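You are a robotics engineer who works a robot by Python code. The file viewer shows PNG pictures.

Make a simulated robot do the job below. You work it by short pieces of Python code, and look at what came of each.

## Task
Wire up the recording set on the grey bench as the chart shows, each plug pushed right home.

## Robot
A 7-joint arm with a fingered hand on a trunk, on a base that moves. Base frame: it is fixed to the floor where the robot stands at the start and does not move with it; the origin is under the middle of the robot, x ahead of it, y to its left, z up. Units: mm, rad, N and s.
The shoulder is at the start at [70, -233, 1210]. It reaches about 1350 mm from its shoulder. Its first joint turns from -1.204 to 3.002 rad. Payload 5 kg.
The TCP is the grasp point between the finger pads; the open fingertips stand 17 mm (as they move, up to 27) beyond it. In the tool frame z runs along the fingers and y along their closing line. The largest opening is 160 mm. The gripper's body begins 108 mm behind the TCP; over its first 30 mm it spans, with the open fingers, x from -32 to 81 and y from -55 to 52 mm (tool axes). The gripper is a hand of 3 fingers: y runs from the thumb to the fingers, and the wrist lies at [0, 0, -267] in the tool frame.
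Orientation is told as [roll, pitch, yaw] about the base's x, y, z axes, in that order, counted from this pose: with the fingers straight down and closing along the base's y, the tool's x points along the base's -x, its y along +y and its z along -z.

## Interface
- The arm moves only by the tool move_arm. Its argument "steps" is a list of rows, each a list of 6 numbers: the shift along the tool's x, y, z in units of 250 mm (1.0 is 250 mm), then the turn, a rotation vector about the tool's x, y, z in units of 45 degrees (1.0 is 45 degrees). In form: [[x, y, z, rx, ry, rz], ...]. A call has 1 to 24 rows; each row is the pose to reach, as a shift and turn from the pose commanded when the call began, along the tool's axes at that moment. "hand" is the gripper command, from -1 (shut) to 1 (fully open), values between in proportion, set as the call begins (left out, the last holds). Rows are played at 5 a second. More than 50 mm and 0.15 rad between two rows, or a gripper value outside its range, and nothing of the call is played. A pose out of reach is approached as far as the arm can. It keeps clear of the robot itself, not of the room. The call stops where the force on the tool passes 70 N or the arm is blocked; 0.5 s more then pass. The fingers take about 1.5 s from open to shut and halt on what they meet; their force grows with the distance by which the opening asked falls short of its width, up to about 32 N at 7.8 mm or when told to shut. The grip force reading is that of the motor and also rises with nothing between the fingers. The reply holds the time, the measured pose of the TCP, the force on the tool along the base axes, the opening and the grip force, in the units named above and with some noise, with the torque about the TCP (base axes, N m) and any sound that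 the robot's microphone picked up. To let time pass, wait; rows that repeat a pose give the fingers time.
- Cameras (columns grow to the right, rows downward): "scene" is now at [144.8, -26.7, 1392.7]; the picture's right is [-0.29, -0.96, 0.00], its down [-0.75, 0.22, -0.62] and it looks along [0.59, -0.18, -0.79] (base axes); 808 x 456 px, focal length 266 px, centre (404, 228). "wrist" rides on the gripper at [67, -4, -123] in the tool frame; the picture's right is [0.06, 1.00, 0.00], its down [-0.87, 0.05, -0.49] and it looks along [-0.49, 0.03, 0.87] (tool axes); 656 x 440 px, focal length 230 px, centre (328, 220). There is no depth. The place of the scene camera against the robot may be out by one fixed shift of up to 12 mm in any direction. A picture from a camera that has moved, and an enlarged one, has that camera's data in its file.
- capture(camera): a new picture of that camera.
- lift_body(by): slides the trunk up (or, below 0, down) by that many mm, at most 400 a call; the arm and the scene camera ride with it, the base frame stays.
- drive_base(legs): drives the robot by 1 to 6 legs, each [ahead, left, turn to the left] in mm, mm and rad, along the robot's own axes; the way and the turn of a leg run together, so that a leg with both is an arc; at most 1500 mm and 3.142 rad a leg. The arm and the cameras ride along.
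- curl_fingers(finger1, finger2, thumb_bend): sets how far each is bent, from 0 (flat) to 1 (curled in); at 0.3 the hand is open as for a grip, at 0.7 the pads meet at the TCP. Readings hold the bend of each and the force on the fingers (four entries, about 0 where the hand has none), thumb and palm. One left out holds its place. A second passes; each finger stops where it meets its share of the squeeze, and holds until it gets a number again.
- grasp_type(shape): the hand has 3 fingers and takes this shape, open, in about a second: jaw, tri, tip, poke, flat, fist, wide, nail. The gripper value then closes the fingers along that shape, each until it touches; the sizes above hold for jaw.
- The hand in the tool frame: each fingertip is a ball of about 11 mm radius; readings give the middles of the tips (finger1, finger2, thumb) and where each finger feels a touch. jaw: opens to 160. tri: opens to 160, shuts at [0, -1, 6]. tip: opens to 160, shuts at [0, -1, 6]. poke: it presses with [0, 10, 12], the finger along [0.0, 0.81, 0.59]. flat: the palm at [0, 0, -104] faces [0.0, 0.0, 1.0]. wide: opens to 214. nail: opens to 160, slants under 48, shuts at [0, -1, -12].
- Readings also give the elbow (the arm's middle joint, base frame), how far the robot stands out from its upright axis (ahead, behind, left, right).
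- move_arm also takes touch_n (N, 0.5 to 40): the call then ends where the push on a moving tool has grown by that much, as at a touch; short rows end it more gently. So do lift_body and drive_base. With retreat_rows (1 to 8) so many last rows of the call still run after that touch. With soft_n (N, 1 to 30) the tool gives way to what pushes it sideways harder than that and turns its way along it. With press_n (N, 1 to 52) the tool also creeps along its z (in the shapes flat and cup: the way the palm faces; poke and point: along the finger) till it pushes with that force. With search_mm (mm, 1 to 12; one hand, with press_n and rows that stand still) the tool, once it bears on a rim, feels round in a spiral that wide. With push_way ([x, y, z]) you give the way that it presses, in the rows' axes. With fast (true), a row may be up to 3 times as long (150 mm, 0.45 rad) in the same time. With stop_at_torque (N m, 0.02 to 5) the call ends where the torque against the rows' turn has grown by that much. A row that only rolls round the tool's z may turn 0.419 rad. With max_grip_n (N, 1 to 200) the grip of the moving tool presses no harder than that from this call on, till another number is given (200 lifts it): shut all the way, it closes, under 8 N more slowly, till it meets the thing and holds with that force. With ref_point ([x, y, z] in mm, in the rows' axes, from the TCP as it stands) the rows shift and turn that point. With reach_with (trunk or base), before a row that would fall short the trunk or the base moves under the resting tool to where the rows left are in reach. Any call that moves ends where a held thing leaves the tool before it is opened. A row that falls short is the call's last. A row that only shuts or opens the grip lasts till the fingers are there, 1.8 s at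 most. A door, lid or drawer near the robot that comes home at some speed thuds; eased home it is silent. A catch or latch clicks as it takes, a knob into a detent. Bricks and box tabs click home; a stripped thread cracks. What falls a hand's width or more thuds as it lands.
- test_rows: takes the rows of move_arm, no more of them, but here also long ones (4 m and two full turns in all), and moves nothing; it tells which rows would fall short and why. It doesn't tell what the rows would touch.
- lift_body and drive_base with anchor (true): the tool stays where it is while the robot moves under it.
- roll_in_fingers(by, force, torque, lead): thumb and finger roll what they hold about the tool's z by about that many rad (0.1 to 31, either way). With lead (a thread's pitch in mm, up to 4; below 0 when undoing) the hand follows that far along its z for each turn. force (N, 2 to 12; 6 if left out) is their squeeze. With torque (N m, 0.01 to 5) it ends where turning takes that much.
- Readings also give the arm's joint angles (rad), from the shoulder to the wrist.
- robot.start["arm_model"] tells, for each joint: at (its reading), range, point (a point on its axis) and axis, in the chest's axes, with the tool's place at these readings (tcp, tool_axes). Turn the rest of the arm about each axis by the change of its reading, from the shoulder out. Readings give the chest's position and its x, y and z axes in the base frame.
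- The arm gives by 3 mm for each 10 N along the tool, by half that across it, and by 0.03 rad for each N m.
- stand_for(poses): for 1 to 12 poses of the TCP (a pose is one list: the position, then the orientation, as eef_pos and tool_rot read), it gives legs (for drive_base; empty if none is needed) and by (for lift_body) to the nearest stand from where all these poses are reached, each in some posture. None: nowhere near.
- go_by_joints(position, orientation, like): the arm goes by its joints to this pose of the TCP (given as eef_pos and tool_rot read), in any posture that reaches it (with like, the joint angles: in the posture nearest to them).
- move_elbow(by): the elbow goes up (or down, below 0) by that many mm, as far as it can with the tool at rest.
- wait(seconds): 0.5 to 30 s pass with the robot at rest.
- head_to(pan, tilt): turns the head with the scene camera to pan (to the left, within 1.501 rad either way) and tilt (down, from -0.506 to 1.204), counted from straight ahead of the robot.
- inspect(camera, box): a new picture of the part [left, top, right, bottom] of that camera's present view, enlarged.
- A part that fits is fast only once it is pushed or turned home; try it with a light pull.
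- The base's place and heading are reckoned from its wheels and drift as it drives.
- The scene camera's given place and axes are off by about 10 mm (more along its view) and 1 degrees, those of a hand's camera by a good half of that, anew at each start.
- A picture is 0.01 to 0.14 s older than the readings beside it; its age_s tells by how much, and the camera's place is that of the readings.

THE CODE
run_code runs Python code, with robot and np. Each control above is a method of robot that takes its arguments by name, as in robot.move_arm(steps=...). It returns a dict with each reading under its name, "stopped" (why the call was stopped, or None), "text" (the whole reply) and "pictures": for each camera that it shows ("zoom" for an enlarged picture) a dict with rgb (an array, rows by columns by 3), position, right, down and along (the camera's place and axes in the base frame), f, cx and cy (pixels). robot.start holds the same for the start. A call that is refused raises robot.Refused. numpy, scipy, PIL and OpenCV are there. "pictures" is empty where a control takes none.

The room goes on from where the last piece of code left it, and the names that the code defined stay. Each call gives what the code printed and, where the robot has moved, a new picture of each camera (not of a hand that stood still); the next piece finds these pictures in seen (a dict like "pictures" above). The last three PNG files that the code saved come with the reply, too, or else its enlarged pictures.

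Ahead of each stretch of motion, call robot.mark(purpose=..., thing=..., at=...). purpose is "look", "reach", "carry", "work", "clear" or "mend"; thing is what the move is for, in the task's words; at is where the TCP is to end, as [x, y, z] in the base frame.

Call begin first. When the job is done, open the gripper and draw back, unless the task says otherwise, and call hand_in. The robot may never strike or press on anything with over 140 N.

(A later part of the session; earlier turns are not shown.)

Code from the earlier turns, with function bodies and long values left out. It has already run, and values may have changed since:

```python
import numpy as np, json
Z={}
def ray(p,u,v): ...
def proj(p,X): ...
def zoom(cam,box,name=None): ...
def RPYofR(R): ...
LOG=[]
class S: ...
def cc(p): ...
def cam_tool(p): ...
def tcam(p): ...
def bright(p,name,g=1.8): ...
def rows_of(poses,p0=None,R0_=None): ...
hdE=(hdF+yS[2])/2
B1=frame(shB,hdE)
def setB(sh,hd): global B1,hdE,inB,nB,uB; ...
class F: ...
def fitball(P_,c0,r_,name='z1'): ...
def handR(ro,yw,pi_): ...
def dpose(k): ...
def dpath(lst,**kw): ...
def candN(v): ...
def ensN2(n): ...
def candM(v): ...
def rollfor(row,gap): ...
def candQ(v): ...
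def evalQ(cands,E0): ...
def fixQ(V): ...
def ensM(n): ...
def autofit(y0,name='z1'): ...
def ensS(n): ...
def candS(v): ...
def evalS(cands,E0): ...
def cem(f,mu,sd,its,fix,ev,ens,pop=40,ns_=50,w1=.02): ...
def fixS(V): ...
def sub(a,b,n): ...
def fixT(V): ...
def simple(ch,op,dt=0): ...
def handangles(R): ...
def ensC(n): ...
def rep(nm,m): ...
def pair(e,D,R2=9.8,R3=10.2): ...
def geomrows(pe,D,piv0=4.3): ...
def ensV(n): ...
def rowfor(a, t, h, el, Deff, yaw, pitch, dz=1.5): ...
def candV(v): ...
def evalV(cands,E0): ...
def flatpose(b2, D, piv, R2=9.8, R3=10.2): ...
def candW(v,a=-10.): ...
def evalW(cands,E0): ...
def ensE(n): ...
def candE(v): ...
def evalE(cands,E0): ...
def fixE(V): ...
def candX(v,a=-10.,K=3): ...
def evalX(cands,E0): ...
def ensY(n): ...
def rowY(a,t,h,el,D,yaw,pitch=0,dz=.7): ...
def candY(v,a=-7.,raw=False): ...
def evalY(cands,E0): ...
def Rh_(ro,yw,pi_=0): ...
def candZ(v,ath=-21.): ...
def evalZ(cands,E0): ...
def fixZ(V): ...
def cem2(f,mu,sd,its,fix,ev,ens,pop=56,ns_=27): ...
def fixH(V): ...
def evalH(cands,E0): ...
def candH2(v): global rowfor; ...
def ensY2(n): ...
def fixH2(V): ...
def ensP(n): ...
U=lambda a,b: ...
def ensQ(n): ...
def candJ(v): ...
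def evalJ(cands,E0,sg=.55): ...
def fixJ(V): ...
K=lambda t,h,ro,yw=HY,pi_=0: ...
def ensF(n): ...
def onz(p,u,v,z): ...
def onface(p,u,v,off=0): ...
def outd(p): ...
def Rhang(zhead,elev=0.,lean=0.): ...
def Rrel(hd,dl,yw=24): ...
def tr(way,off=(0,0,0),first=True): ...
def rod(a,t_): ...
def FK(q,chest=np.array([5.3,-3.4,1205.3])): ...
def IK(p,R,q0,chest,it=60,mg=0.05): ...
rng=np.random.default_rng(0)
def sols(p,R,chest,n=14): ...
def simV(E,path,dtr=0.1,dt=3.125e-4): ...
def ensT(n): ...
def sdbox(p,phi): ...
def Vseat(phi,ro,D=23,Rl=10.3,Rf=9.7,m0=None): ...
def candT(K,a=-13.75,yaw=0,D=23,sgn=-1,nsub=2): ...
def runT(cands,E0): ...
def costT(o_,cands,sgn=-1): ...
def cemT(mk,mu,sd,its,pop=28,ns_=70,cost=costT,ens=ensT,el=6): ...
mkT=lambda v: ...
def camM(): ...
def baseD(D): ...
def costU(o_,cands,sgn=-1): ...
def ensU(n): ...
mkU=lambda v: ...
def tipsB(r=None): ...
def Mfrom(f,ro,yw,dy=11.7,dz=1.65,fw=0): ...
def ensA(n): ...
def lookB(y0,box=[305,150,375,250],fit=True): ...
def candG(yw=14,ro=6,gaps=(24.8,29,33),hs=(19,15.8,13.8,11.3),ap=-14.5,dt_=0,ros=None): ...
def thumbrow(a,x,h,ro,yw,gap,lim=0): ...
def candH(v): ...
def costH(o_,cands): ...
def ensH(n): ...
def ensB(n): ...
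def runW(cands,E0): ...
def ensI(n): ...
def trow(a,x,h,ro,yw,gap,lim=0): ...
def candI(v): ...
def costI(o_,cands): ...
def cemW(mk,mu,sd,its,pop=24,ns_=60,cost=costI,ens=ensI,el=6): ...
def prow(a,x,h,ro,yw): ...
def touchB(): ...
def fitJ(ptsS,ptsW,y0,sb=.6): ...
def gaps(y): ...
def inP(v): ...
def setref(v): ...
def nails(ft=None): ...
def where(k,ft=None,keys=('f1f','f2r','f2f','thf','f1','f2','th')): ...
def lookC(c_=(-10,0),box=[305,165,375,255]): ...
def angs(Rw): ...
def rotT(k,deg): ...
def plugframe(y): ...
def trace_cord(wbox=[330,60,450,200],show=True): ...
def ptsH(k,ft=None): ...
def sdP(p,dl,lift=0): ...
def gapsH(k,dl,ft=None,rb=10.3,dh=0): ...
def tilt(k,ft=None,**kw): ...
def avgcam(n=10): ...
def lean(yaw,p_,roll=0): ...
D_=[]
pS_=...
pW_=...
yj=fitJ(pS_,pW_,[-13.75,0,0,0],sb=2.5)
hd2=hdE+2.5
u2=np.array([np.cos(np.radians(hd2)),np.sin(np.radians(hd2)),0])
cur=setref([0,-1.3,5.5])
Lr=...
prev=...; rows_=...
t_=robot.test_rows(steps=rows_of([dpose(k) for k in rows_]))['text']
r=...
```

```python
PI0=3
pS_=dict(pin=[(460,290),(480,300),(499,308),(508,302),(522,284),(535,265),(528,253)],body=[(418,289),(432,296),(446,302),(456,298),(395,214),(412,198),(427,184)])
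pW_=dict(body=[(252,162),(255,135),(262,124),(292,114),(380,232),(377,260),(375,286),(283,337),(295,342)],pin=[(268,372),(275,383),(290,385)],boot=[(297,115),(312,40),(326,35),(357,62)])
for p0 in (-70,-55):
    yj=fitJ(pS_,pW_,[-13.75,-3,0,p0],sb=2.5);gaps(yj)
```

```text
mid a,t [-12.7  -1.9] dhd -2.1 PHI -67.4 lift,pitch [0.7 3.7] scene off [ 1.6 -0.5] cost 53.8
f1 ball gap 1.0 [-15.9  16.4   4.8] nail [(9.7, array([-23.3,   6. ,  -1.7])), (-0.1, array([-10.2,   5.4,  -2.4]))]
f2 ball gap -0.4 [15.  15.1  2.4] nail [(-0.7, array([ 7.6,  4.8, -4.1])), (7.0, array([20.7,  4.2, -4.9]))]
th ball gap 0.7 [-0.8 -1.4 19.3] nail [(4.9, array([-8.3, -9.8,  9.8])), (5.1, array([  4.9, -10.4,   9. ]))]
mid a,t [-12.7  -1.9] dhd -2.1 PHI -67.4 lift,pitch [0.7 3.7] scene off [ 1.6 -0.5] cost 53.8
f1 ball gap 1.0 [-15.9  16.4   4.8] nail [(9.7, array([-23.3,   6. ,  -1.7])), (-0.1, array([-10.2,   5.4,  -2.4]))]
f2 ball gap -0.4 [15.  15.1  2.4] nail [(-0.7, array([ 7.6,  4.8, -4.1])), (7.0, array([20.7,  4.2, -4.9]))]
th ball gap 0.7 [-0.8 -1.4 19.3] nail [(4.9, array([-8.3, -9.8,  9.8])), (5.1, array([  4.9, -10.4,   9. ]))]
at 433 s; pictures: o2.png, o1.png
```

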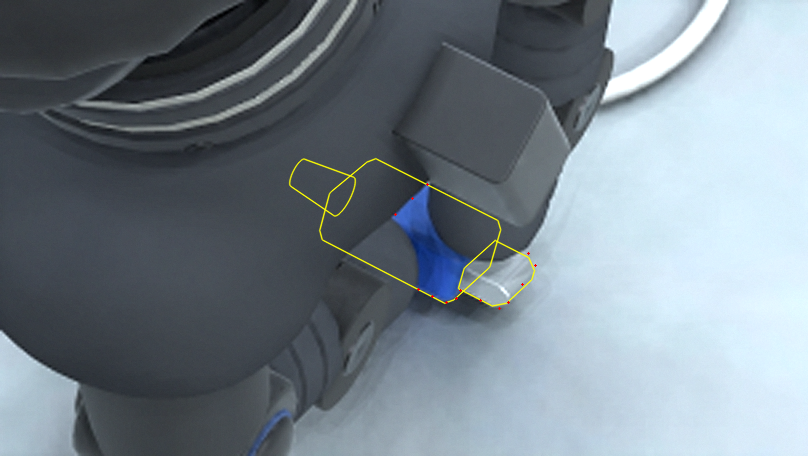

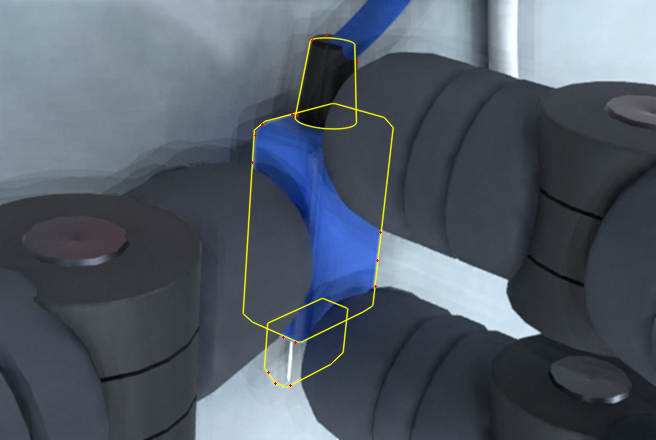

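```python
hd2=hdE-2.1;u2=np.array([np.cos(np.radians(hd2)),np.sin(np.radians(hd2)),0]);setB(B1(-12.7,1.9,0)+13.75*u2,hd2)
cur=setref([0,-0.6,5.9]);F.pos=F.pos-[0,0,.4];cur[2]-=.4;print(cur.round(1));print(where(cur))
def ensB(n):
    E=ensA(n);E['ph0']=rng.uniform(-70,-65,n);E['dh']=rng.uniform(-.9,.9,n);E['dt1']=rng.uniform(-.4,.4,n);E['dt2']=rng.uniform(-.4,.4,n);E['dt3']=rng.uniform(-.4,.4,n);E['dh3']=rng.uniform(-.7,.3,n);E['nh']=rng.uniform(-.9,0,n);return E
cands=[];names=[]
for tn,hn,ro,tm,hm in [(-2,10,4,None,None),(-4,11.5,4,None,None),(-4,11.5,4,1.5,11),(-4,12,4,1.5,10.5),(-4,12.3,4,0,11),(-4,12.3,4,2.5,11.3)]:
    def Mn(t_,h_,ro_,a_):
        Rh=handR(*np.radians(np.array([[ro_],[0.],[0.]])))[:,:,0];return np.r_[np.array([a_,t_,h_])-Rh@np.array([0,9.4,-12.0]),ro_,0,0]
    A_=Mn(tn,hn,ro,-13.5);rows=[cur+[0,0,.3,0,0,0]]*3
    if tm is None: rows+=sub(cur,A_,6)
    else: B_=Mn(tm,hm,17,-14);rows+=sub(cur,B_,3)+sub(B_,A_,3)
    rows+=[A_]*2;cands.append(np.array([(*k,23.3,0) for k in rows]));names.append((tn,hn,ro,tm,hm))
EA_=ensB(300);o_=runT(cands,EA_)
for i,nm in enumerate(names):
    f=o_[-1,:,i];s_=(o_[1,3,i]<-58)&(o_[1,3,i]>-80);print(nm,'start like now',s_.mean().round(2),'flat',(f[3][s_]<-72).mean().round(2),'phi',np.percentile(f[3][s_],[2,10,50]).round(0),'t',np.percentile(f[1][s_],[5,50,95]).round(1),'Fmax',np.percentile((o_[:,5,i]+o_[:,6,i]).max(0)[s_],[5,50,95]).round(1))
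```

```text
[-14.7  -8.5  20.9  26.    1.9   0.9]
f1f[-24.    4.4  14. ] f2r[-6.2  5.8 13.9] f2f[ 7.   6.3 13.9] thf[ -7.9 -14.4   3.7] f1[-30.5   1.2  25.8] f2[ 0.5  3.  25.6] th[-14.7 -19.   16. ]
(-2, 10, 4, None, None) start like now 0.57 flat 0.99 phi [-90. -90. -90.] t [-4.9 -3.  -2.1] Fmax [1.1 2.9 4.3]
(-4, 11.5, 4, None, None) start like now 0.57 flat 1.0 phi [-90. -90. -90.] t [-4.6 -2.7 -1.7] Fmax [0.  0.3 1.4]
(-4, 11.5, 4, 1.5, 11) start like now 0.57 flat 1.0 phi [-90. -90. -90.] t [-6.5 -2.8 -1.6] Fmax [0.1 1.2 2.4]
(-4, 12, 4, 1.5, 10.5) start like now 0.57 flat 0.99 phi [-90. -90. -88.] t [-5.  -2.7 -1.6] Fmax [0.3 1.8 3. ]
(-4, 12.3, 4, 0, 11) start like now 0.57 flat 0.99 phi [-90. -90. -86.] t [-4.5 -2.5 -1.3] Fmax [0.1 0.8 2.2]
(-4, 12.3, 4, 2.5, 11.3) start like now 0.57 flat 0.98 phi [-90. -90. -86.] t [-5.2 -2.4 -1. ] Fmax [0.1 0.9 2. ]
at 433 s; pictures: none, as the robot has not moved
```

```python
cur=setref(nails()['f2r']);F.pos=F.pos-[0,0,.4];cur[2]-=.4;print(cur.round(1))
km=(-5.6,0.5,11.4,17,1,1.5);k1=(-4.3,-4.4,12.0,4,0,4.5)
L=sub(cur,km,3)+sub(km,k1,4);print(where(k1))
robot.mark(purpose='work',thing=S.thing,at=[float(v) for v in dpose(L[-1])[0]])
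r=dpath(L)
lookC((-10,-2),[308,162,368,250])
```

```text
[-6.3  5.9 14.  26.   1.9  0.9]
f1f[-22.   -5.2  13.7] f2r[-4.3 -4.4 12. ] f2f[ 8.9 -4.3 11. ] thf[ -6.7 -26.9  10.3] f1[-27.7  -3.5  26.3] f2[ 3.2 -2.8 23.5] th[-12.7 -26.4  23.8]
None [0.0, 0.1, 0.0, 0.0, 0.0, 0.1] None tips [[14.2, 11.8, 7.1], [-15.6, 11.3, 6.4], [0.4, -12.2, 5.7]] w 12.0 F [-0.5, -0.2, 1.0] meas-cmd [ 1.  -0.3 -0.3]
ref [-5.1 -5.  11.1] cmd [-4.3 -4.4 12. ] [4.3 0.1 4.5]
{'f1r': [-34.9, -4.6, 12.8], 'f1f': [-21.7, -4.5, 11.8], 'f2r': [-5.1, -5.0, 11.1], 'f2f': [8.0, -4.9, 10.1], 'thr': [-21.5, -27.6, 10.4], 'thf': [-7.5, -27.5, 9.3], 'f1': [-27.4, -3.1, 24.3], 'f2': [2.4, -3.4, 22.6], 'th': [-13.5, -27.0, 22.8]}
at 435 s; pictures: scene, wrist, z1.png, zs.png
```

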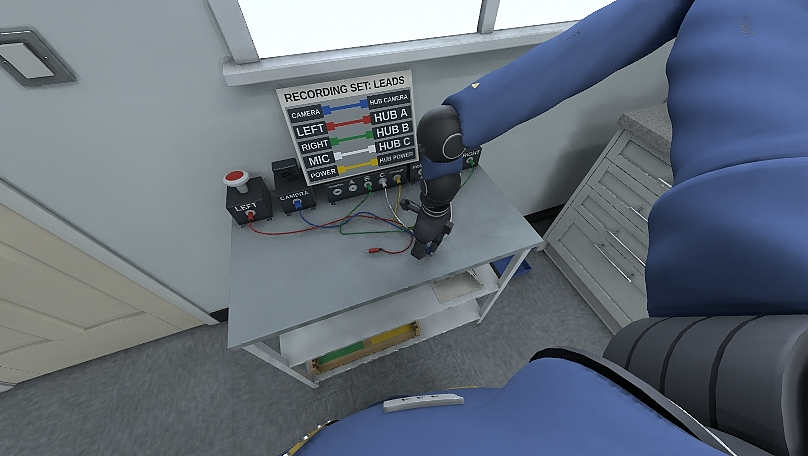

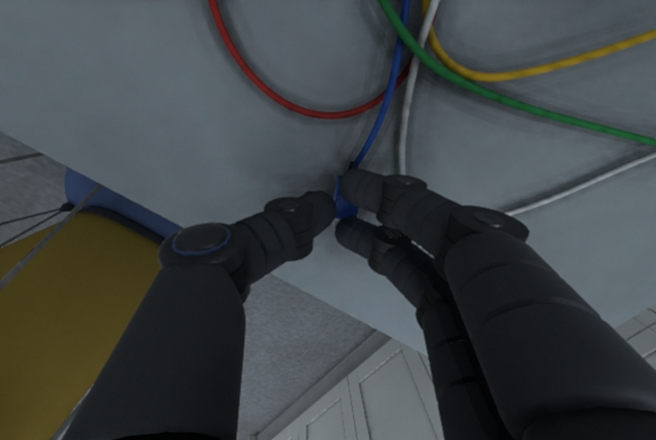

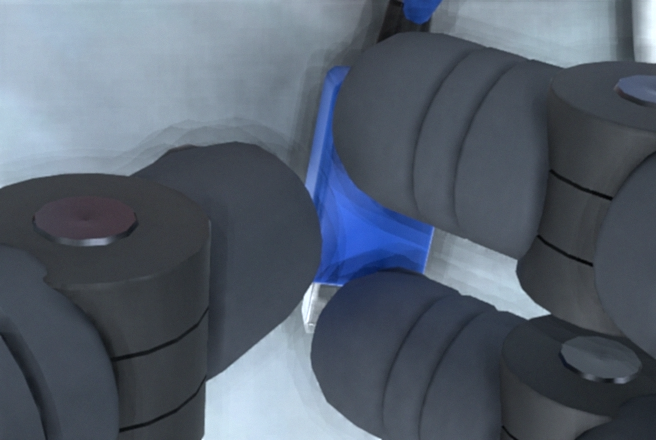

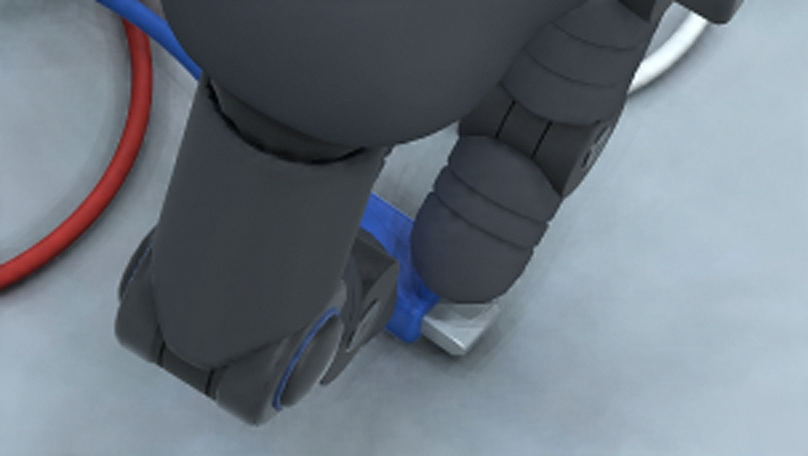

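```python
PI0=1
pS_=dict(pin=[(421,331),(438,344),(456,356),(464,353),(482,333),(500,312)],body=[(388,329),(398,337),(408,343),(417,339),(374,194),(393,206),(412,219)])
pW_=dict(body=[(345,66),(332,68),(326,75),(316,135),(307,190),(434,228),(429,250),(424,273),(315,282),(340,286)],pin=[(305,298),(302,322),(306,333)],boot=[(378,42),(384,20),(390,2)])
yj=fitJ(pS_,pW_,[-13.75,-3,-4,-88],sb=2.5);gaps(yj)
```

```text
mid a,t [-15.1  -5.6] dhd -6.5 PHI -93.9 lift,pitch [0.8 1.6] scene off [ 2.6 -0.3] cost 5.6
f1 ball gap 1.6 [-12.   17.4  -2.3] nail [(5.9, array([-19.5,   6. ,   2. ])), (-1.0, array([-6.5,  4.5,  0.5]))]
f2 ball gap 0.1 [17.6 14.7 -5.1] nail [(-1.2, array([10.1,  3.3, -0.9])), (9.3, array([23.1,  1.8, -2.4]))]
th ball gap 6.6 [ 4.5 17.  20. ] nail [(12.5, array([-3.5,  4.6, 20.8])), (10.9, array([ 9.5,  3.1, 19.3]))]
at 435 s; pictures: o2.png, o1.png
```

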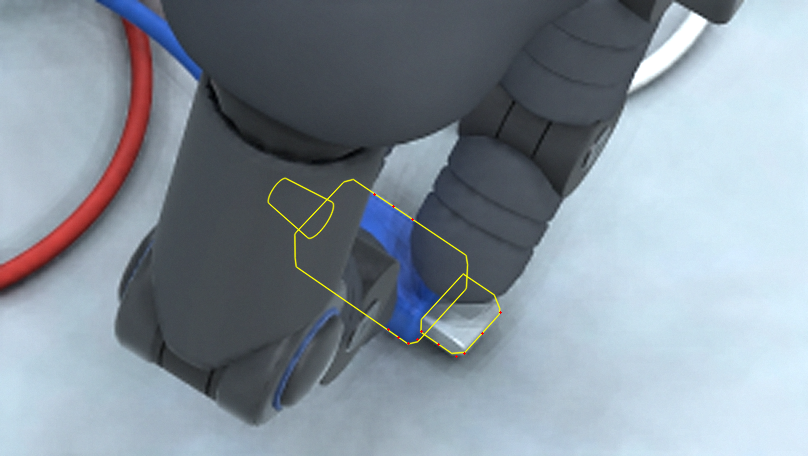

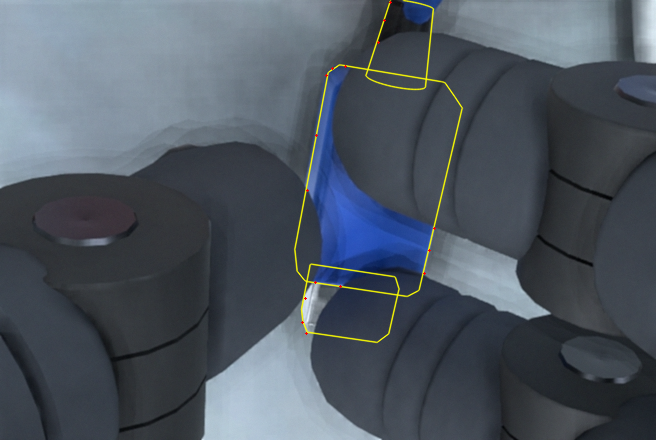

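```python
setB(B1(-1.44,7.16,0),hdE-6.5)
cur=setref(nails()['f2r']);print(cur.round(1))
k1=(-2.0,-2.0,cur[2]+.2,*lean(-22,-4,3))
L=sub(cur,k1,8);print(np.round(k1,1),where(k1,keys=('f1r','f1f','f2r','f2f','thr','thf','f1','f2','th')))
t_=robot.test_rows(steps=rows_of([dpose(k) for k in L]))['text'];print(t_[:60])
robot.mark(purpose='reach',thing=S.thing,at=[float(v) for v in dpose(L[-1])[0]])
r=dpath(L,max_grip_n=3)
lookC((-10,0),[308,162,368,250])
```

```text
[-3.9  1.8 11.1  4.   6.5  5. ]
[ -2.   -2.   11.3   1.4 -22.2   4.3] f1r[-29.4   9.7  13.1] f1f[-17.2   4.8  12. ] f2r[-2.  -2.  11.3] f2f[10.2 -6.9 10.2] thr[-25.7 -16.8  11.9] thf[-12.8 -22.   10.7] f1[-21.6   8.7  24.5] f2[ 5.8 -2.9 22.7] th[-17.8 -18.7  24.2]
every row is in reach
fingertips at the last pose, as now be
None [0.0, 0.6, 0.0, 0.1, 0.0, 0.1] [None, [-11.8, 8.1, 18.4], None] tips [[14.2, 11.8, 7.1], [-14.6, 9.8, 6.6], [0.4, -12.2, 5.7]] w 12.0 F [-0.2, 0.0, 0.2] meas-cmd [ 1.1  0.1 -1.8]
ref [-1.4 -0.9 10.3] cmd [-2.  -2.  11.3] [  1.6 -22.2   4.3]
{'f1r': [-28.7, 10.8, 12.2], 'f1f': [-16.6, 5.8, 11.1], 'f2r': [-3.1, -2.3, 10.2], 'f2f': [9.1, -7.3, 9.0], 'thr': [-25.1, -15.7, 10.8], 'thf': [-12.2, -20.9, 9.6], 'f1': [-21.0, 9.8, 23.6], 'f2': [4.9, -2.9, 21.5], 'th': [-17.2, -17.7, 23.1]}
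  touch f2 [ 0.9 -2.8  9.1]
at 437 s; pictures: scene, wrist, z1.png, zs.png
```

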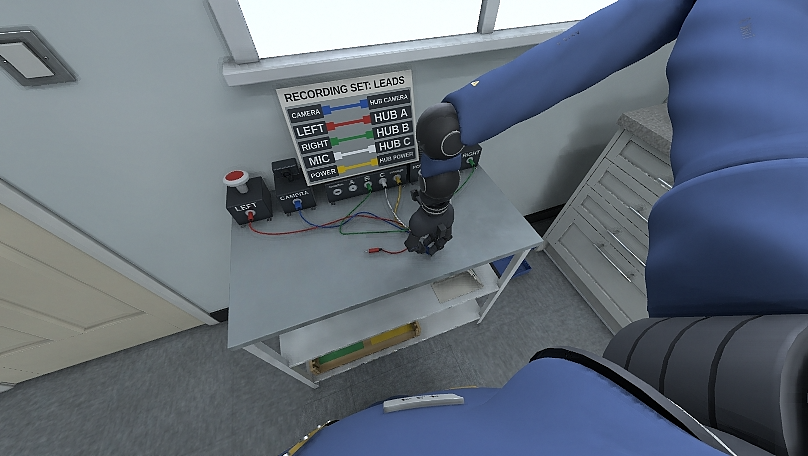

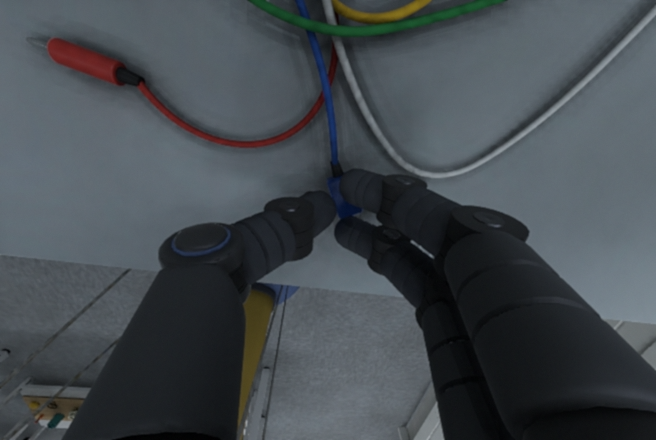

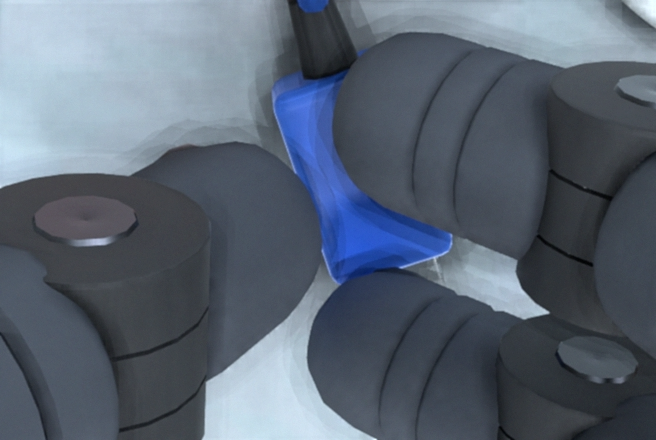

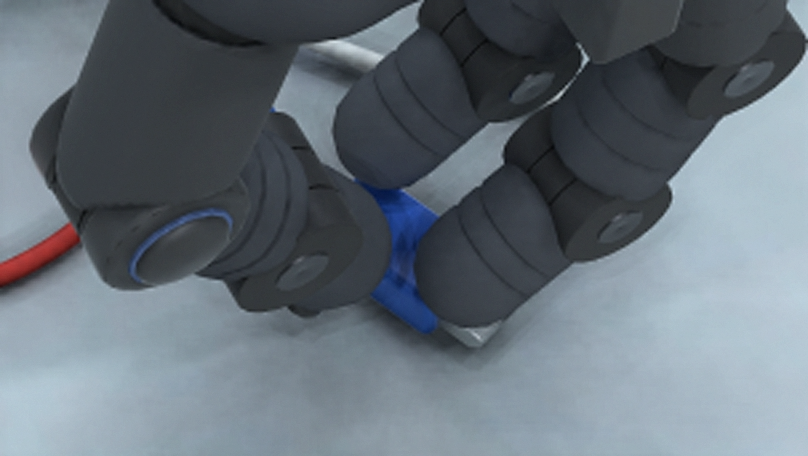

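```python
robot.mark(purpose='reach',thing=S.thing,at=[float(v) for v in S.p])
r=robot.curl_fingers(finger1=0.622,thumb_bend=0.675);S.last=r;print(r['fingertips'],r['bend'],r['finger forces'],r.get('touch'),r['wrist_force'])
lookC((-10,0),[312,162,372,250])
```

```text
[[15.2, 14.1, 6.9], [-14.6, 9.8, 6.6], [-0.3, -14.7, 4.8]] [0.68, 0.7, 0.69] [0.0, 0.6, 0.1, 0.0, 0.0, 0.0] [None, [-11.4, 8.4, 18.0], None] [0.1, -0.2, 0.8]
ref [-1.3 -0.9 10.3] cmd [-2.  -2.  11.3] [  1.6 -22.1   4.3]
{'f1r': [-28.8, 13.3, 12.5], 'f1f': [-16.6, 8.4, 11.4], 'f2r': [-3.0, -2.2, 10.1], 'f2f': [9.2, -7.2, 9.0], 'thr': [-25.5, -18.8, 11.6], 'thf': [-12.5, -24.0, 10.4], 'f1': [-21.0, 12.3, 23.9], 'f2': [5.0, -2.8, 21.5], 'th': [-17.4, -20.3, 23.9]}
  touch f2 [ 0.7 -2.3  9.5]
at 438 s; pictures: scene, wrist, z1.png, zs.png
```

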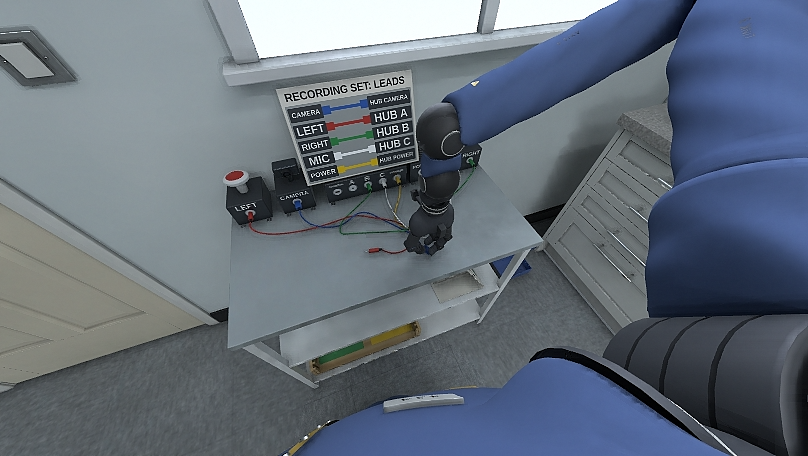

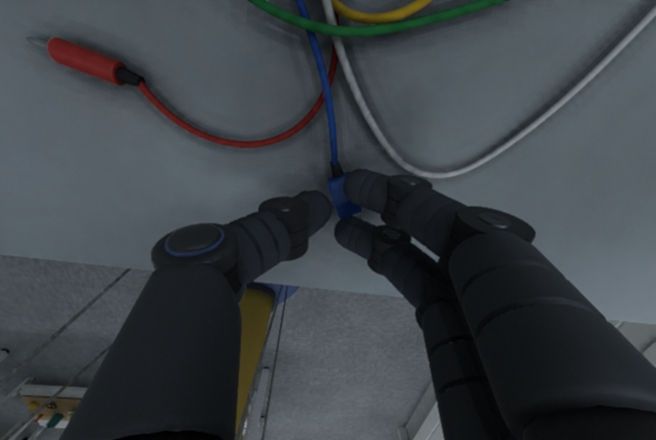

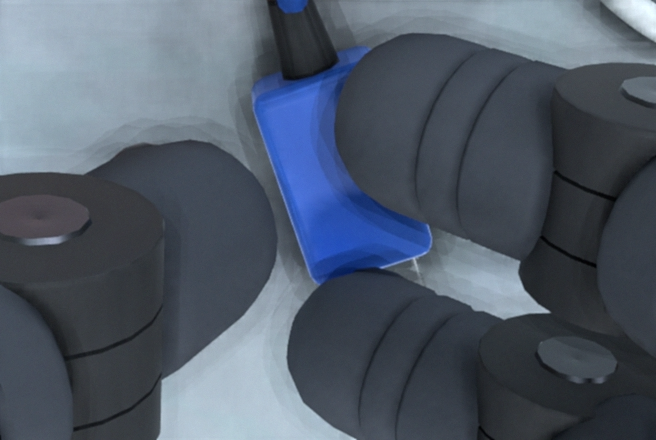

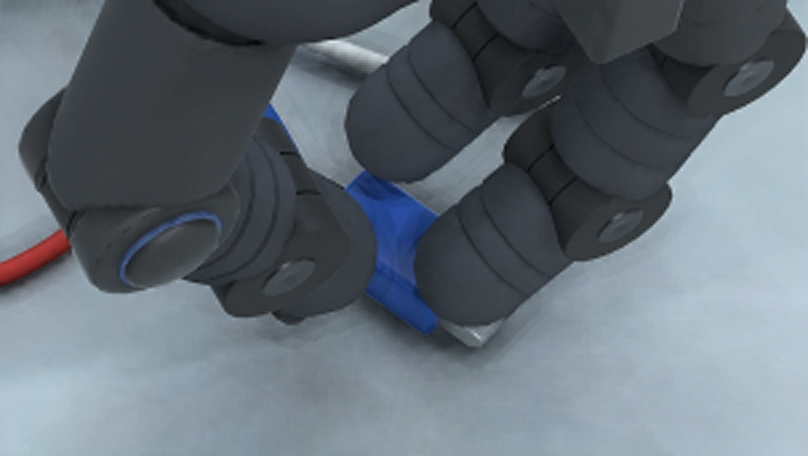

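```python
PI0=0
pS_=dict(pin=[(440,329),(458,339),(476,348),(483,345),(500,324)],body=[(368,292),(395,313),(425,334),(435,330),(346,187),(362,171),(400,189),(420,203),(437,215)])
pW_=dict(body=[(252,100),(254,85),(264,78),(357,45),(367,48),(268,155),(290,220),(310,277),(318,283),(430,228),(432,245),(425,255),(400,263)],pin=[(418,262),(421,285)],boot=[(270,10),(277,45),(283,73),(337,58),(325,25),(316,3)])
yj=fitJ(pS_,pW_,[-13.75,0,0,-90],sb=2.5);gaps(yj)
r=robot.wait(seconds=1.0);S.last=r;print(r['fingertips'],r['bend'],r['finger forces'])
```

```text
mid a,t [-13.3   1.3] dhd -0.7 PHI -92.5 lift,pitch [-0.1 -2.2] scene off [ 1.8 -1.1] cost 8.3
f1 ball gap 1.8 [ -8.5  16.8 -11.7] nail [(4.2, array([-16.3,   4.9, -11. ])), (-1.1, array([-4. ,  4.4, -6.2]))]
f2 ball gap 1.4 [17.7 16.1  3.2] nail [(-1.2, array([9.9, 4.1, 3.9])), (8.6, array([22.2,  3.7,  8.7]))]
th ball gap 8.1 [-4.5 18.4 20.8] nail [(9.9, array([-11. ,   5.4,  18.2])), (14.7, array([ 1.3,  5. , 23. ]))]
[[15.3, 15.0, 7.0], [-14.6, 9.8, 6.6], [-0.2, -18.2, 4.3]] [0.67, 0.7, 0.67] [0.0, 0.6, 0.1, 0.1, 0.1, 0.0]
at 439 s; pictures: scene, wrist, o2.png, o1.png
```

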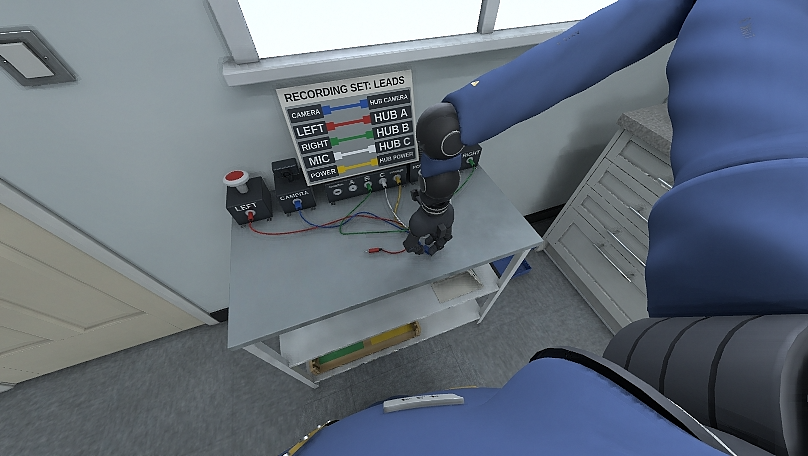

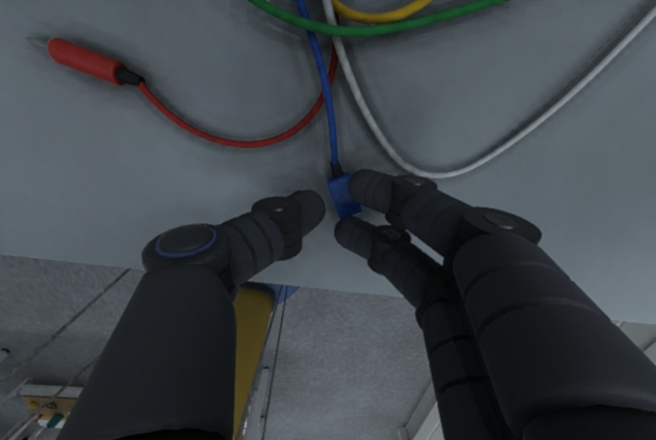

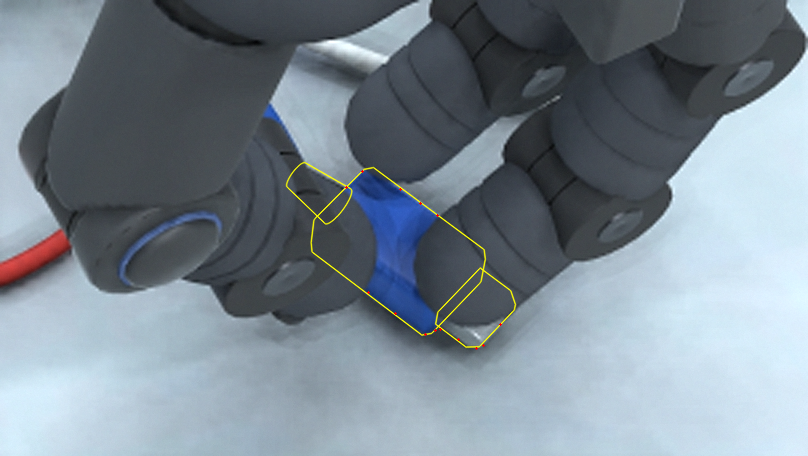

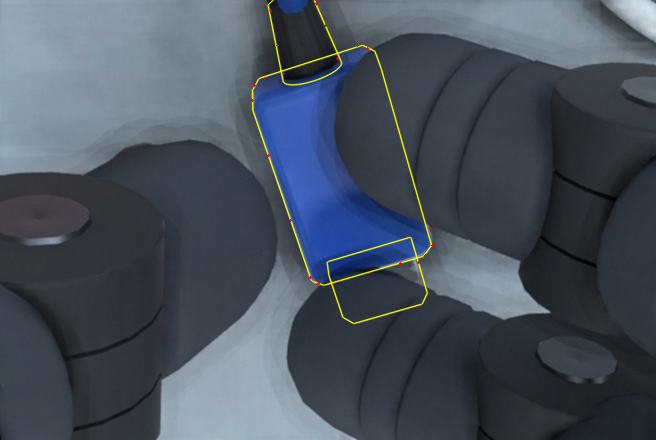

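```python
r=robot.wait(seconds=3.0);S.last=r;print(r['fingertips'],r['bend'],r['finger forces'])
setB(B1(0.45,-1.15,0),hdE-0.7)
cur=setref(nails()['f2r']);F.pos=F.pos+[0,0,.9];cur[2]+=.9;print(cur.round(1))
KEYS=('f1r','f1f','f2r','f2f','thr','thf','f1','f2','th')
for p_,ro in ((20,0),(22,3),(24,3),(24,6),(26,5)):
    k=(1.5,-2.5,11.3,*lean(-22,p_,ro));print(p_,ro,np.round(k[3:],1),where(k,keys=('f1r','thr','f1','f2','th')))
lookC((-10,0),[312,162,372,250])
```

```text
[[15.2, 23.8, 7.2], [-14.6, 9.8, 6.6], [-0.2, -18.2, 4.3]] [0.63, 0.7, 0.67] [0.0, 0.6, 0.1, 0.0, 0.0, 0.0]
[ -3.4  -3.4  11.    1.4 -21.5   4.3]
20 0 [  7.9 -20.6 -21.4] f1r[-19.2  22.1   3.1] thr[-21.4 -22.2   4.3] f1[-16.7  21.7  16.7] f2[ 4.2 -2.4 24.9] th[-19.  -23.   18.9]
22 3 [ 11.3 -19.2 -23.3] f1r[-19.3  22.1   3.6] thr[-20.8 -22.2   2.6] f1[-17.3  21.1  17.2] f2[ 3.7 -3.  25. ] th[-18.9 -23.7  17.2]
24 3 [ 12.  -18.8 -25.4] f1r[-19.1  22.1   2.9] thr[-20.5 -22.2   1.8] f1[-17.5  21.1  16.6] f2[ 3.2 -3.  25.1] th[-19.1 -23.7  16.5]
24 6 [ 14.6 -17.6 -25.1] f1r[-19.6  22.    4.1] thr[-20.  -22.2   0.9] f1[-18.   20.4  17.7] f2[ 3.2 -3.6 25. ] th[-18.6 -24.3  15.5]
26 5 [ 14.4 -17.5 -27.3] f1r[-19.1  22.    3. ] thr[-19.8 -22.2   0.4] f1[-18.   20.7  16.6] f2[ 2.7 -3.4 25.1] th[-18.9 -24.1  15.1]
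ref [-3.4 -3.4 10.1] cmd [-3.4 -3.4 11. ] [  1.6 -21.4   4.3]
{'f1r': [-25.8, 20.9, 12.5], 'f1f': [-13.5, 16.2, 11.4], 'f2r': [-3.4, -3.4, 10.1], 'f2f': [8.9, -8.1, 9.0], 'thr': [-27.0, -23.4, 12.0], 'thf': [-14.0, -28.5, 10.8], 'f1': [-18.0, 20.0, 23.8], 'f2': [4.6, -3.8, 21.5], 'th': [-18.8, -24.8, 24.3]}
  touch f2 [ 0.6 -4.   9.1]
at 442 s; pictures: scene, wrist, z1.png, zs.png
```

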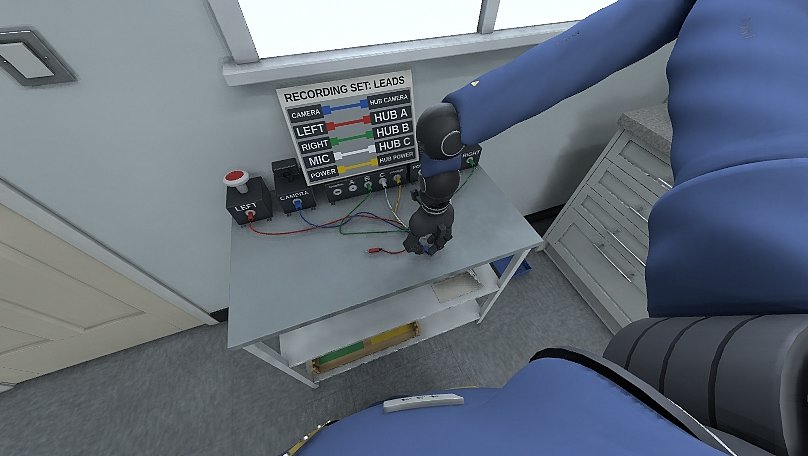

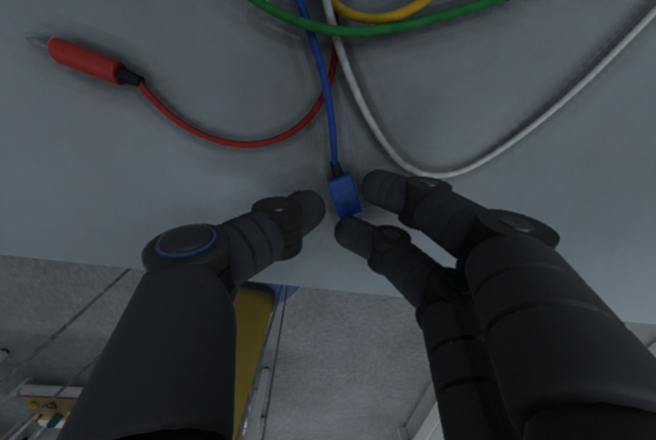

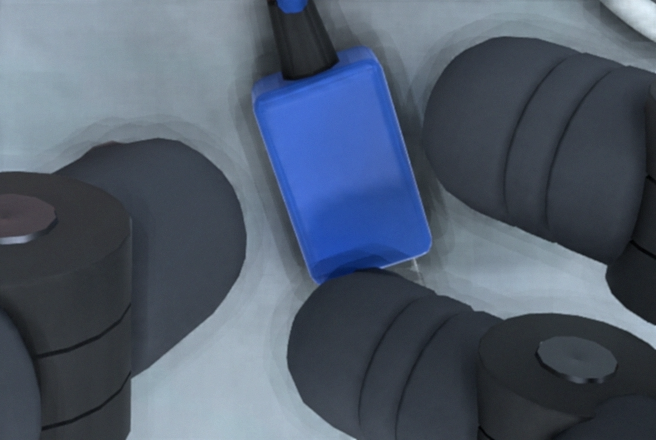

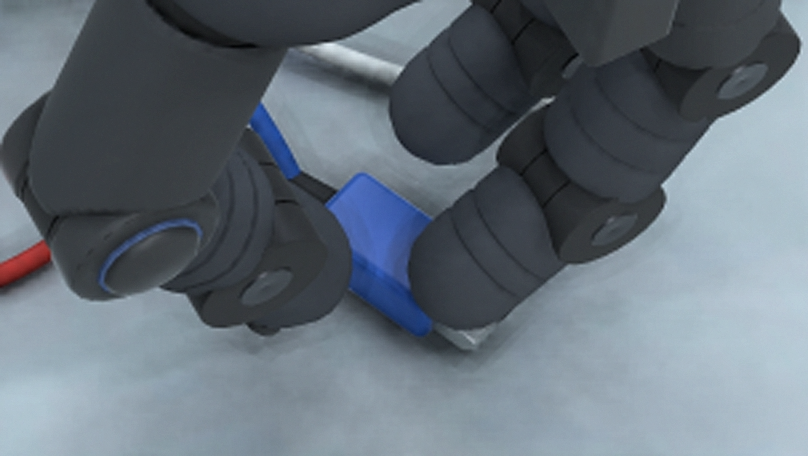

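```python
ka=(0,-3,11.7,*lean(-21.7,2,3));kb=(2.4,-2.6,11.5,*lean(-22,9,3.3));kc=(2.5,-2.4,9.3,*lean(-22,22,3.7))
L=sub(cur,ka,3)+sub(ka,kb,3)+sub(kb,kc,6)
for k in (ka,kb,kc): print(np.round(k,1),where(k,keys=('f1r','thr','f1','f2','th')))
t_=robot.test_rows(steps=rows_of([dpose(k) for k in L]))['text'];print(t_[:60])
robot.mark(purpose='reach',thing=S.thing,at=[float(v) for v in dpose(L[-1])[0]])
r=dpath(L);print(r['joint angles'])
lookC((-10,0),[312,162,372,250])
```

```text
[  0.   -3.   11.7   3.8 -21.6  -2.1] f1r[-22.3  21.5  11.6] thr[-23.8 -22.9  11.1] f1[-15.8  20.5  23.7] f2[ 6.7 -3.5 23.8] th[-17.  -24.3  24.2]
[  2.4  -2.6  11.5   6.9 -21.2  -9.6] f1r[-19.7  22.    8.8] thr[-21.3 -22.3   7.9] f1[-14.6  21.   21.6] f2[ 7.6 -3.2 24.4] th[-16.1 -23.8  21.7]
[  2.5  -2.4   9.3  11.9 -19.  -23.3] f1r[-18.5  22.2   1.9] thr[-19.7 -22.1   0.4] f1[-16.4  21.1  15.5] f2[ 4.7 -3.1 23. ] th[-17.8 -23.7  15. ]
every row is in reach
fingertips at the last pose, as now be
None [0.0, 0.1, 0.1, 0.0, 2.9, 0.0] [None, None, [7.1, -20.2, 19.5]] tips [[14.7, 26.7, 6.8], [-14.6, 9.8, 6.6], [-0.2, -18.2, 4.3]] w 31.9 F [0.8, 0.4, 2.5] meas-cmd [0.3 0.4 0.2]
[1.885, 0.524, -2.183, 2.18, -1.314, 0.265, -1.78]
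ref [ 3.6 -3.7 10.4] cmd [ 2.5 -2.4  9.3] [ 11.9 -19.1 -23.5]
{'f1r': [-16.1, 23.4, 4.0], 'f1f': [-4.6, 18.4, 8.4], 'f2r': [3.6, -3.7, 10.4], 'f2f': [15.0, -8.7, 14.7], 'thr': [-18.7, -23.4, 1.5], 'thf': [-6.5, -28.6, 6.0], 'f1': [-14.1, 22.3, 17.6], 'f2': [5.7, -4.4, 24.1], 'th': [-16.8, -25.0, 16.1]}
  touch th [-18.1 -23.1  -1.7]
at 445 s; pictures: scene, wrist, z1.png, zs.png
```

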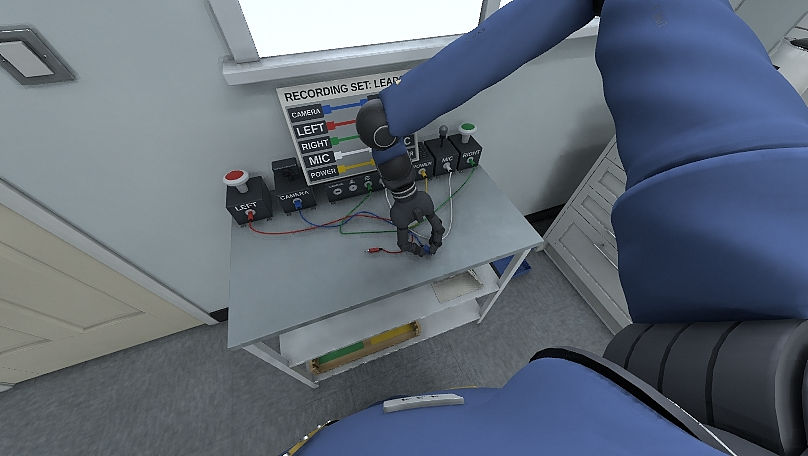

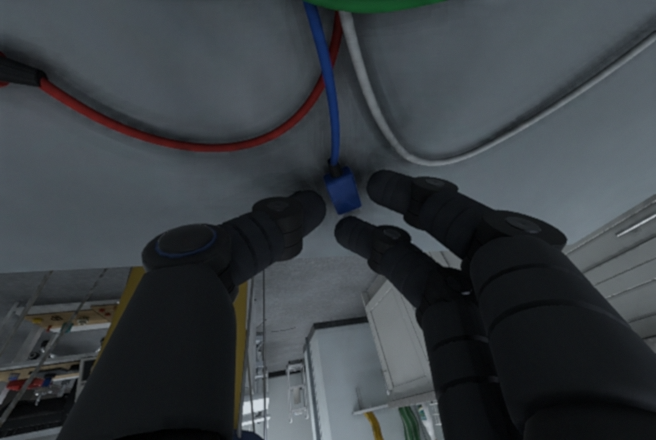

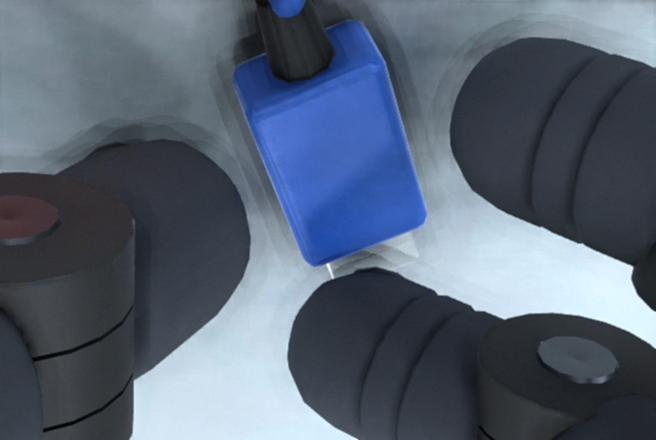

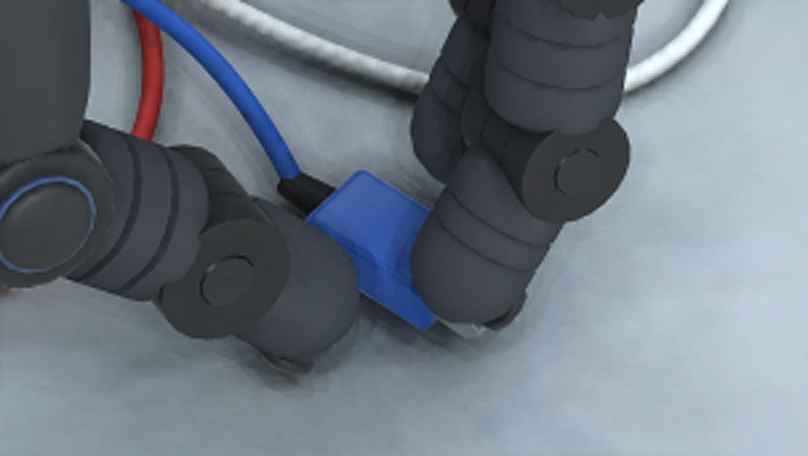

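```python
PI0=2
pS_=dict(pin=[(439,322),(455,331),(473,339),(483,333)],body=[(360,289),(390,310),(420,329),(430,327),(309,217),(333,193),(356,171),(366,171),(398,190),(428,209)])
pW_=dict(body=[(233,75),(238,66),(262,55),(350,20),(362,23),(374,42),(385,66),(406,140),(427,213),(422,226),(370,246),(316,266),(304,260),(275,188),(247,118)],pin=[(328,270),(332,278),(413,237),(418,255)],boot=[(257,10),(263,40),(270,68),(333,52),(322,24),(312,3)])
yj=fitJ(pS_,pW_,[-13.75,0,0,-88],sb=2.5);gaps(yj)
print(fitball([(250,235),(244,195),(222,162),(190,143),(243,275),(222,310)],[-0.2,-18.2,5],10.7))
print(fitball([(450,130),(456,95),(478,60),(510,42),(458,170),(480,197)],[15,25,7.4],10.3))
print(fitball([(288,355),(295,320),(320,287),(355,270),(297,392),(320,420)],[-15,10,6.4],10.3))
```

```text
mid a,t [-13.5  -0.4] dhd 0.8 PHI -87.7 lift,pitch [1.3 4. ] scene off [ 1.6 -0.7] cost 5.7
f1 ball gap 4.9 [  0.4  10.6 -22.3] nail [(14.6, array([ -2.9,  -3.3, -22.9])), (9.3, array([  8.7,  -0. , -17.7]))]
f2 ball gap 1.3 [20.2 14.6  4.8] nail [(3.2, array([16.9,  0.7,  4.2])), (15.0, array([28.6,  4. ,  9.4]))]
th ball gap 6.4 [-3.1  7.3 24.8] nail [(12.8, array([-4.8, -6.8, 20.9])), (17.8, array([ 6.8, -3.5, 26.2]))]
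(array([ -0.2, -16. ,   6.6]), np.float64(0.74))
(array([15. , 27. ,  8.6]), np.float64(0.13))
(array([-15. ,  10. ,   5.7]), np.float64(0.1))
at 445 s; pictures: o2.png, o1.png
```

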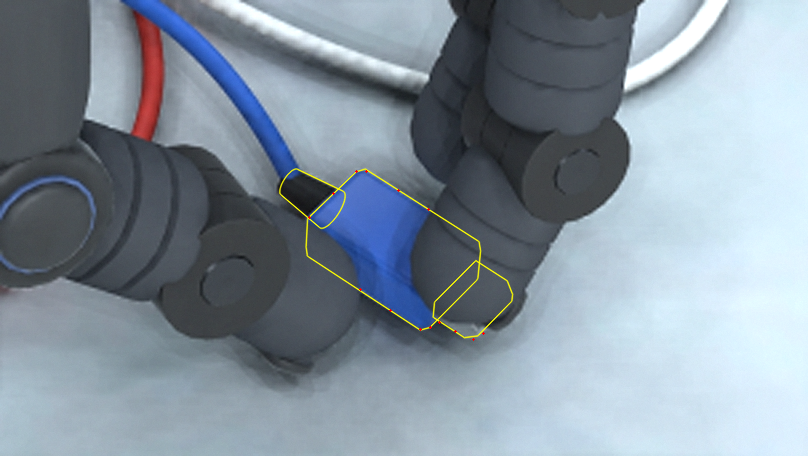

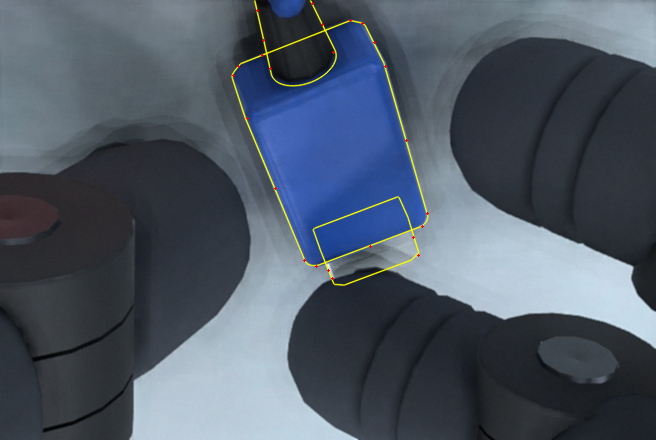

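```python
hd2=hdE+0.8;u2=np.array([np.cos(np.radians(hd2)),np.sin(np.radians(hd2)),0]);setB(B1(-13.5,0.4,0)+13.75*u2,hd2)
FT=[[15,27,8.2],[-14.8,10,6.3],[0,-17.5,6.6]]
cur=setref(nails(FT)['f2r']);print(cur.round(1),where(cur,FT,keys=KEYS))
dz_=-1.0-ptsH(cur,FT)['thr'][2];print('dz',dz_);F.pos=F.pos+[0,0,dz_];cur[2]+=dz_
for p_,ro in ((13,0),(12,1),(11,1),(10,1),(10,2),(9,2)):
    k=(4.2,-2.4,5.9,*lean(-22,p_,ro));print(p_,ro,np.round(k[3:],1),where(k,FT,keys=('f1r','thr','f1','f2','th')))
```

```text
[  3.4  -3.4  10.8  12.  -19.7 -23.5] f1r[-15.7  24.3   2.8] f1f[-4.3 19.2  7.1] f2r[ 3.4 -3.4 10.8] f2f[14.8 -8.5 15.1] thr[-18.3 -22.1  -0.6] thf[ -6.2 -27.5   4. ] f1[-13.7  23.1  16.4] f2[ 5.6 -4.1 24.5] th[-16.4 -23.7  14. ]
dz -0.42483424035794926
13 0 [  5.2 -21.4 -14. ] f1r[-15.9  24.9  -0.7] thr[-19.  -21.5  -0.8] f1[-11.8  24.6  12.5] f2[ 8.5 -2.4 19.1] th[-14.9 -22.3  13.4]
12 1 [  5.8 -21.3 -12.9] f1r[-16.1  24.9   0.1] thr[-19.1 -21.5  -0.7] f1[-11.8  24.4  13.2] f2[ 8.7 -2.6 19. ] th[-14.7 -22.5  13.4]
11 1 [  5.4 -21.4 -11.8] f1r[-16.2  24.9   0.5] thr[-19.2 -21.5  -0.3] f1[-11.7  24.4  13.5] f2[ 8.9 -2.6 18.9] th[-14.5 -22.5  13.7]
10 1 [  5.  -21.5 -10.8] f1r[-16.3  24.9   0.8] thr[-19.3 -21.5   0.1] f1[-11.5  24.4  13.8] f2[ 9.2 -2.6 18.9] th[-14.4 -22.5  14. ]
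10 2 [  6.  -21.3 -10.7] f1r[-16.4  25.    1.3] thr[-19.2 -21.5  -0.2] f1[-11.6  24.2  14.2] f2[ 9.2 -2.8 18.9] th[-14.3 -22.7  13.7]
9 2 [  5.6 -21.4  -9.7] f1r[-16.5  25.    1.7] thr[-19.3 -21.5   0.2] f1[-11.5  24.2  14.5] f2[ 9.4 -2.8 18.8] th[-14.2 -22.7  14. ]
at 445 s; pictures: none, as the robot has not moved
```

```python
pw=robot.capture(camera='wrist')['pictures']['wrist'];q=tcam(pw)
def onx(px,x_):
    o_,d_=ray(q,*px);return (o_+d_*(x_-o_[0])/d_[0]).round(1)
for nm,px in (('f2 .75',(379.5,236)),('f2 .708',(392.4,233.6)),('f2 .672',(402.3,234.5))): print(nm,[onx(px,x_) for x_ in (-5,-3)])
print('th distal',onx((275,205),11),'th mid',onx((185,238),14),'f1 distal',onx((430,184),26),'f1 mid',onx((520,221),28))
sc=cc(robot.capture(camera='scene')['pictures']['scene']);c=proj(sc,S.cp+S.cR@np.array([0,0,-35.]));zoom('scene',[c[0]-40,c[1]-24,c[0]+40,c[1]+21],'zb');bright(Z['zb'],'zb.png',1.5)
zoom('wrist',[300,150,600,400],'zc');bright(Z['zc'],'zc.png',2.2)
```

```text
f2 .75 [array([ -5. ,  23.5, -12.3]), array([ -3. ,  22.5, -15.4])]
f2 .708 [array([-5. , 31.3, -9.3]), array([ -3. ,  30.1, -12.5])]
f2 .672 [array([-5. , 36.8, -9.8]), array([ -3. ,  35.4, -12.9])]
th distal [ 11.  -32.2 -12.8] th mid [ 14.  -56.9 -48.6] f1 distal [ 26.   42.8 -12.2] f1 mid [ 28.   58.  -50.1]
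at 445 s; pictures: zb.png, zc.png
```

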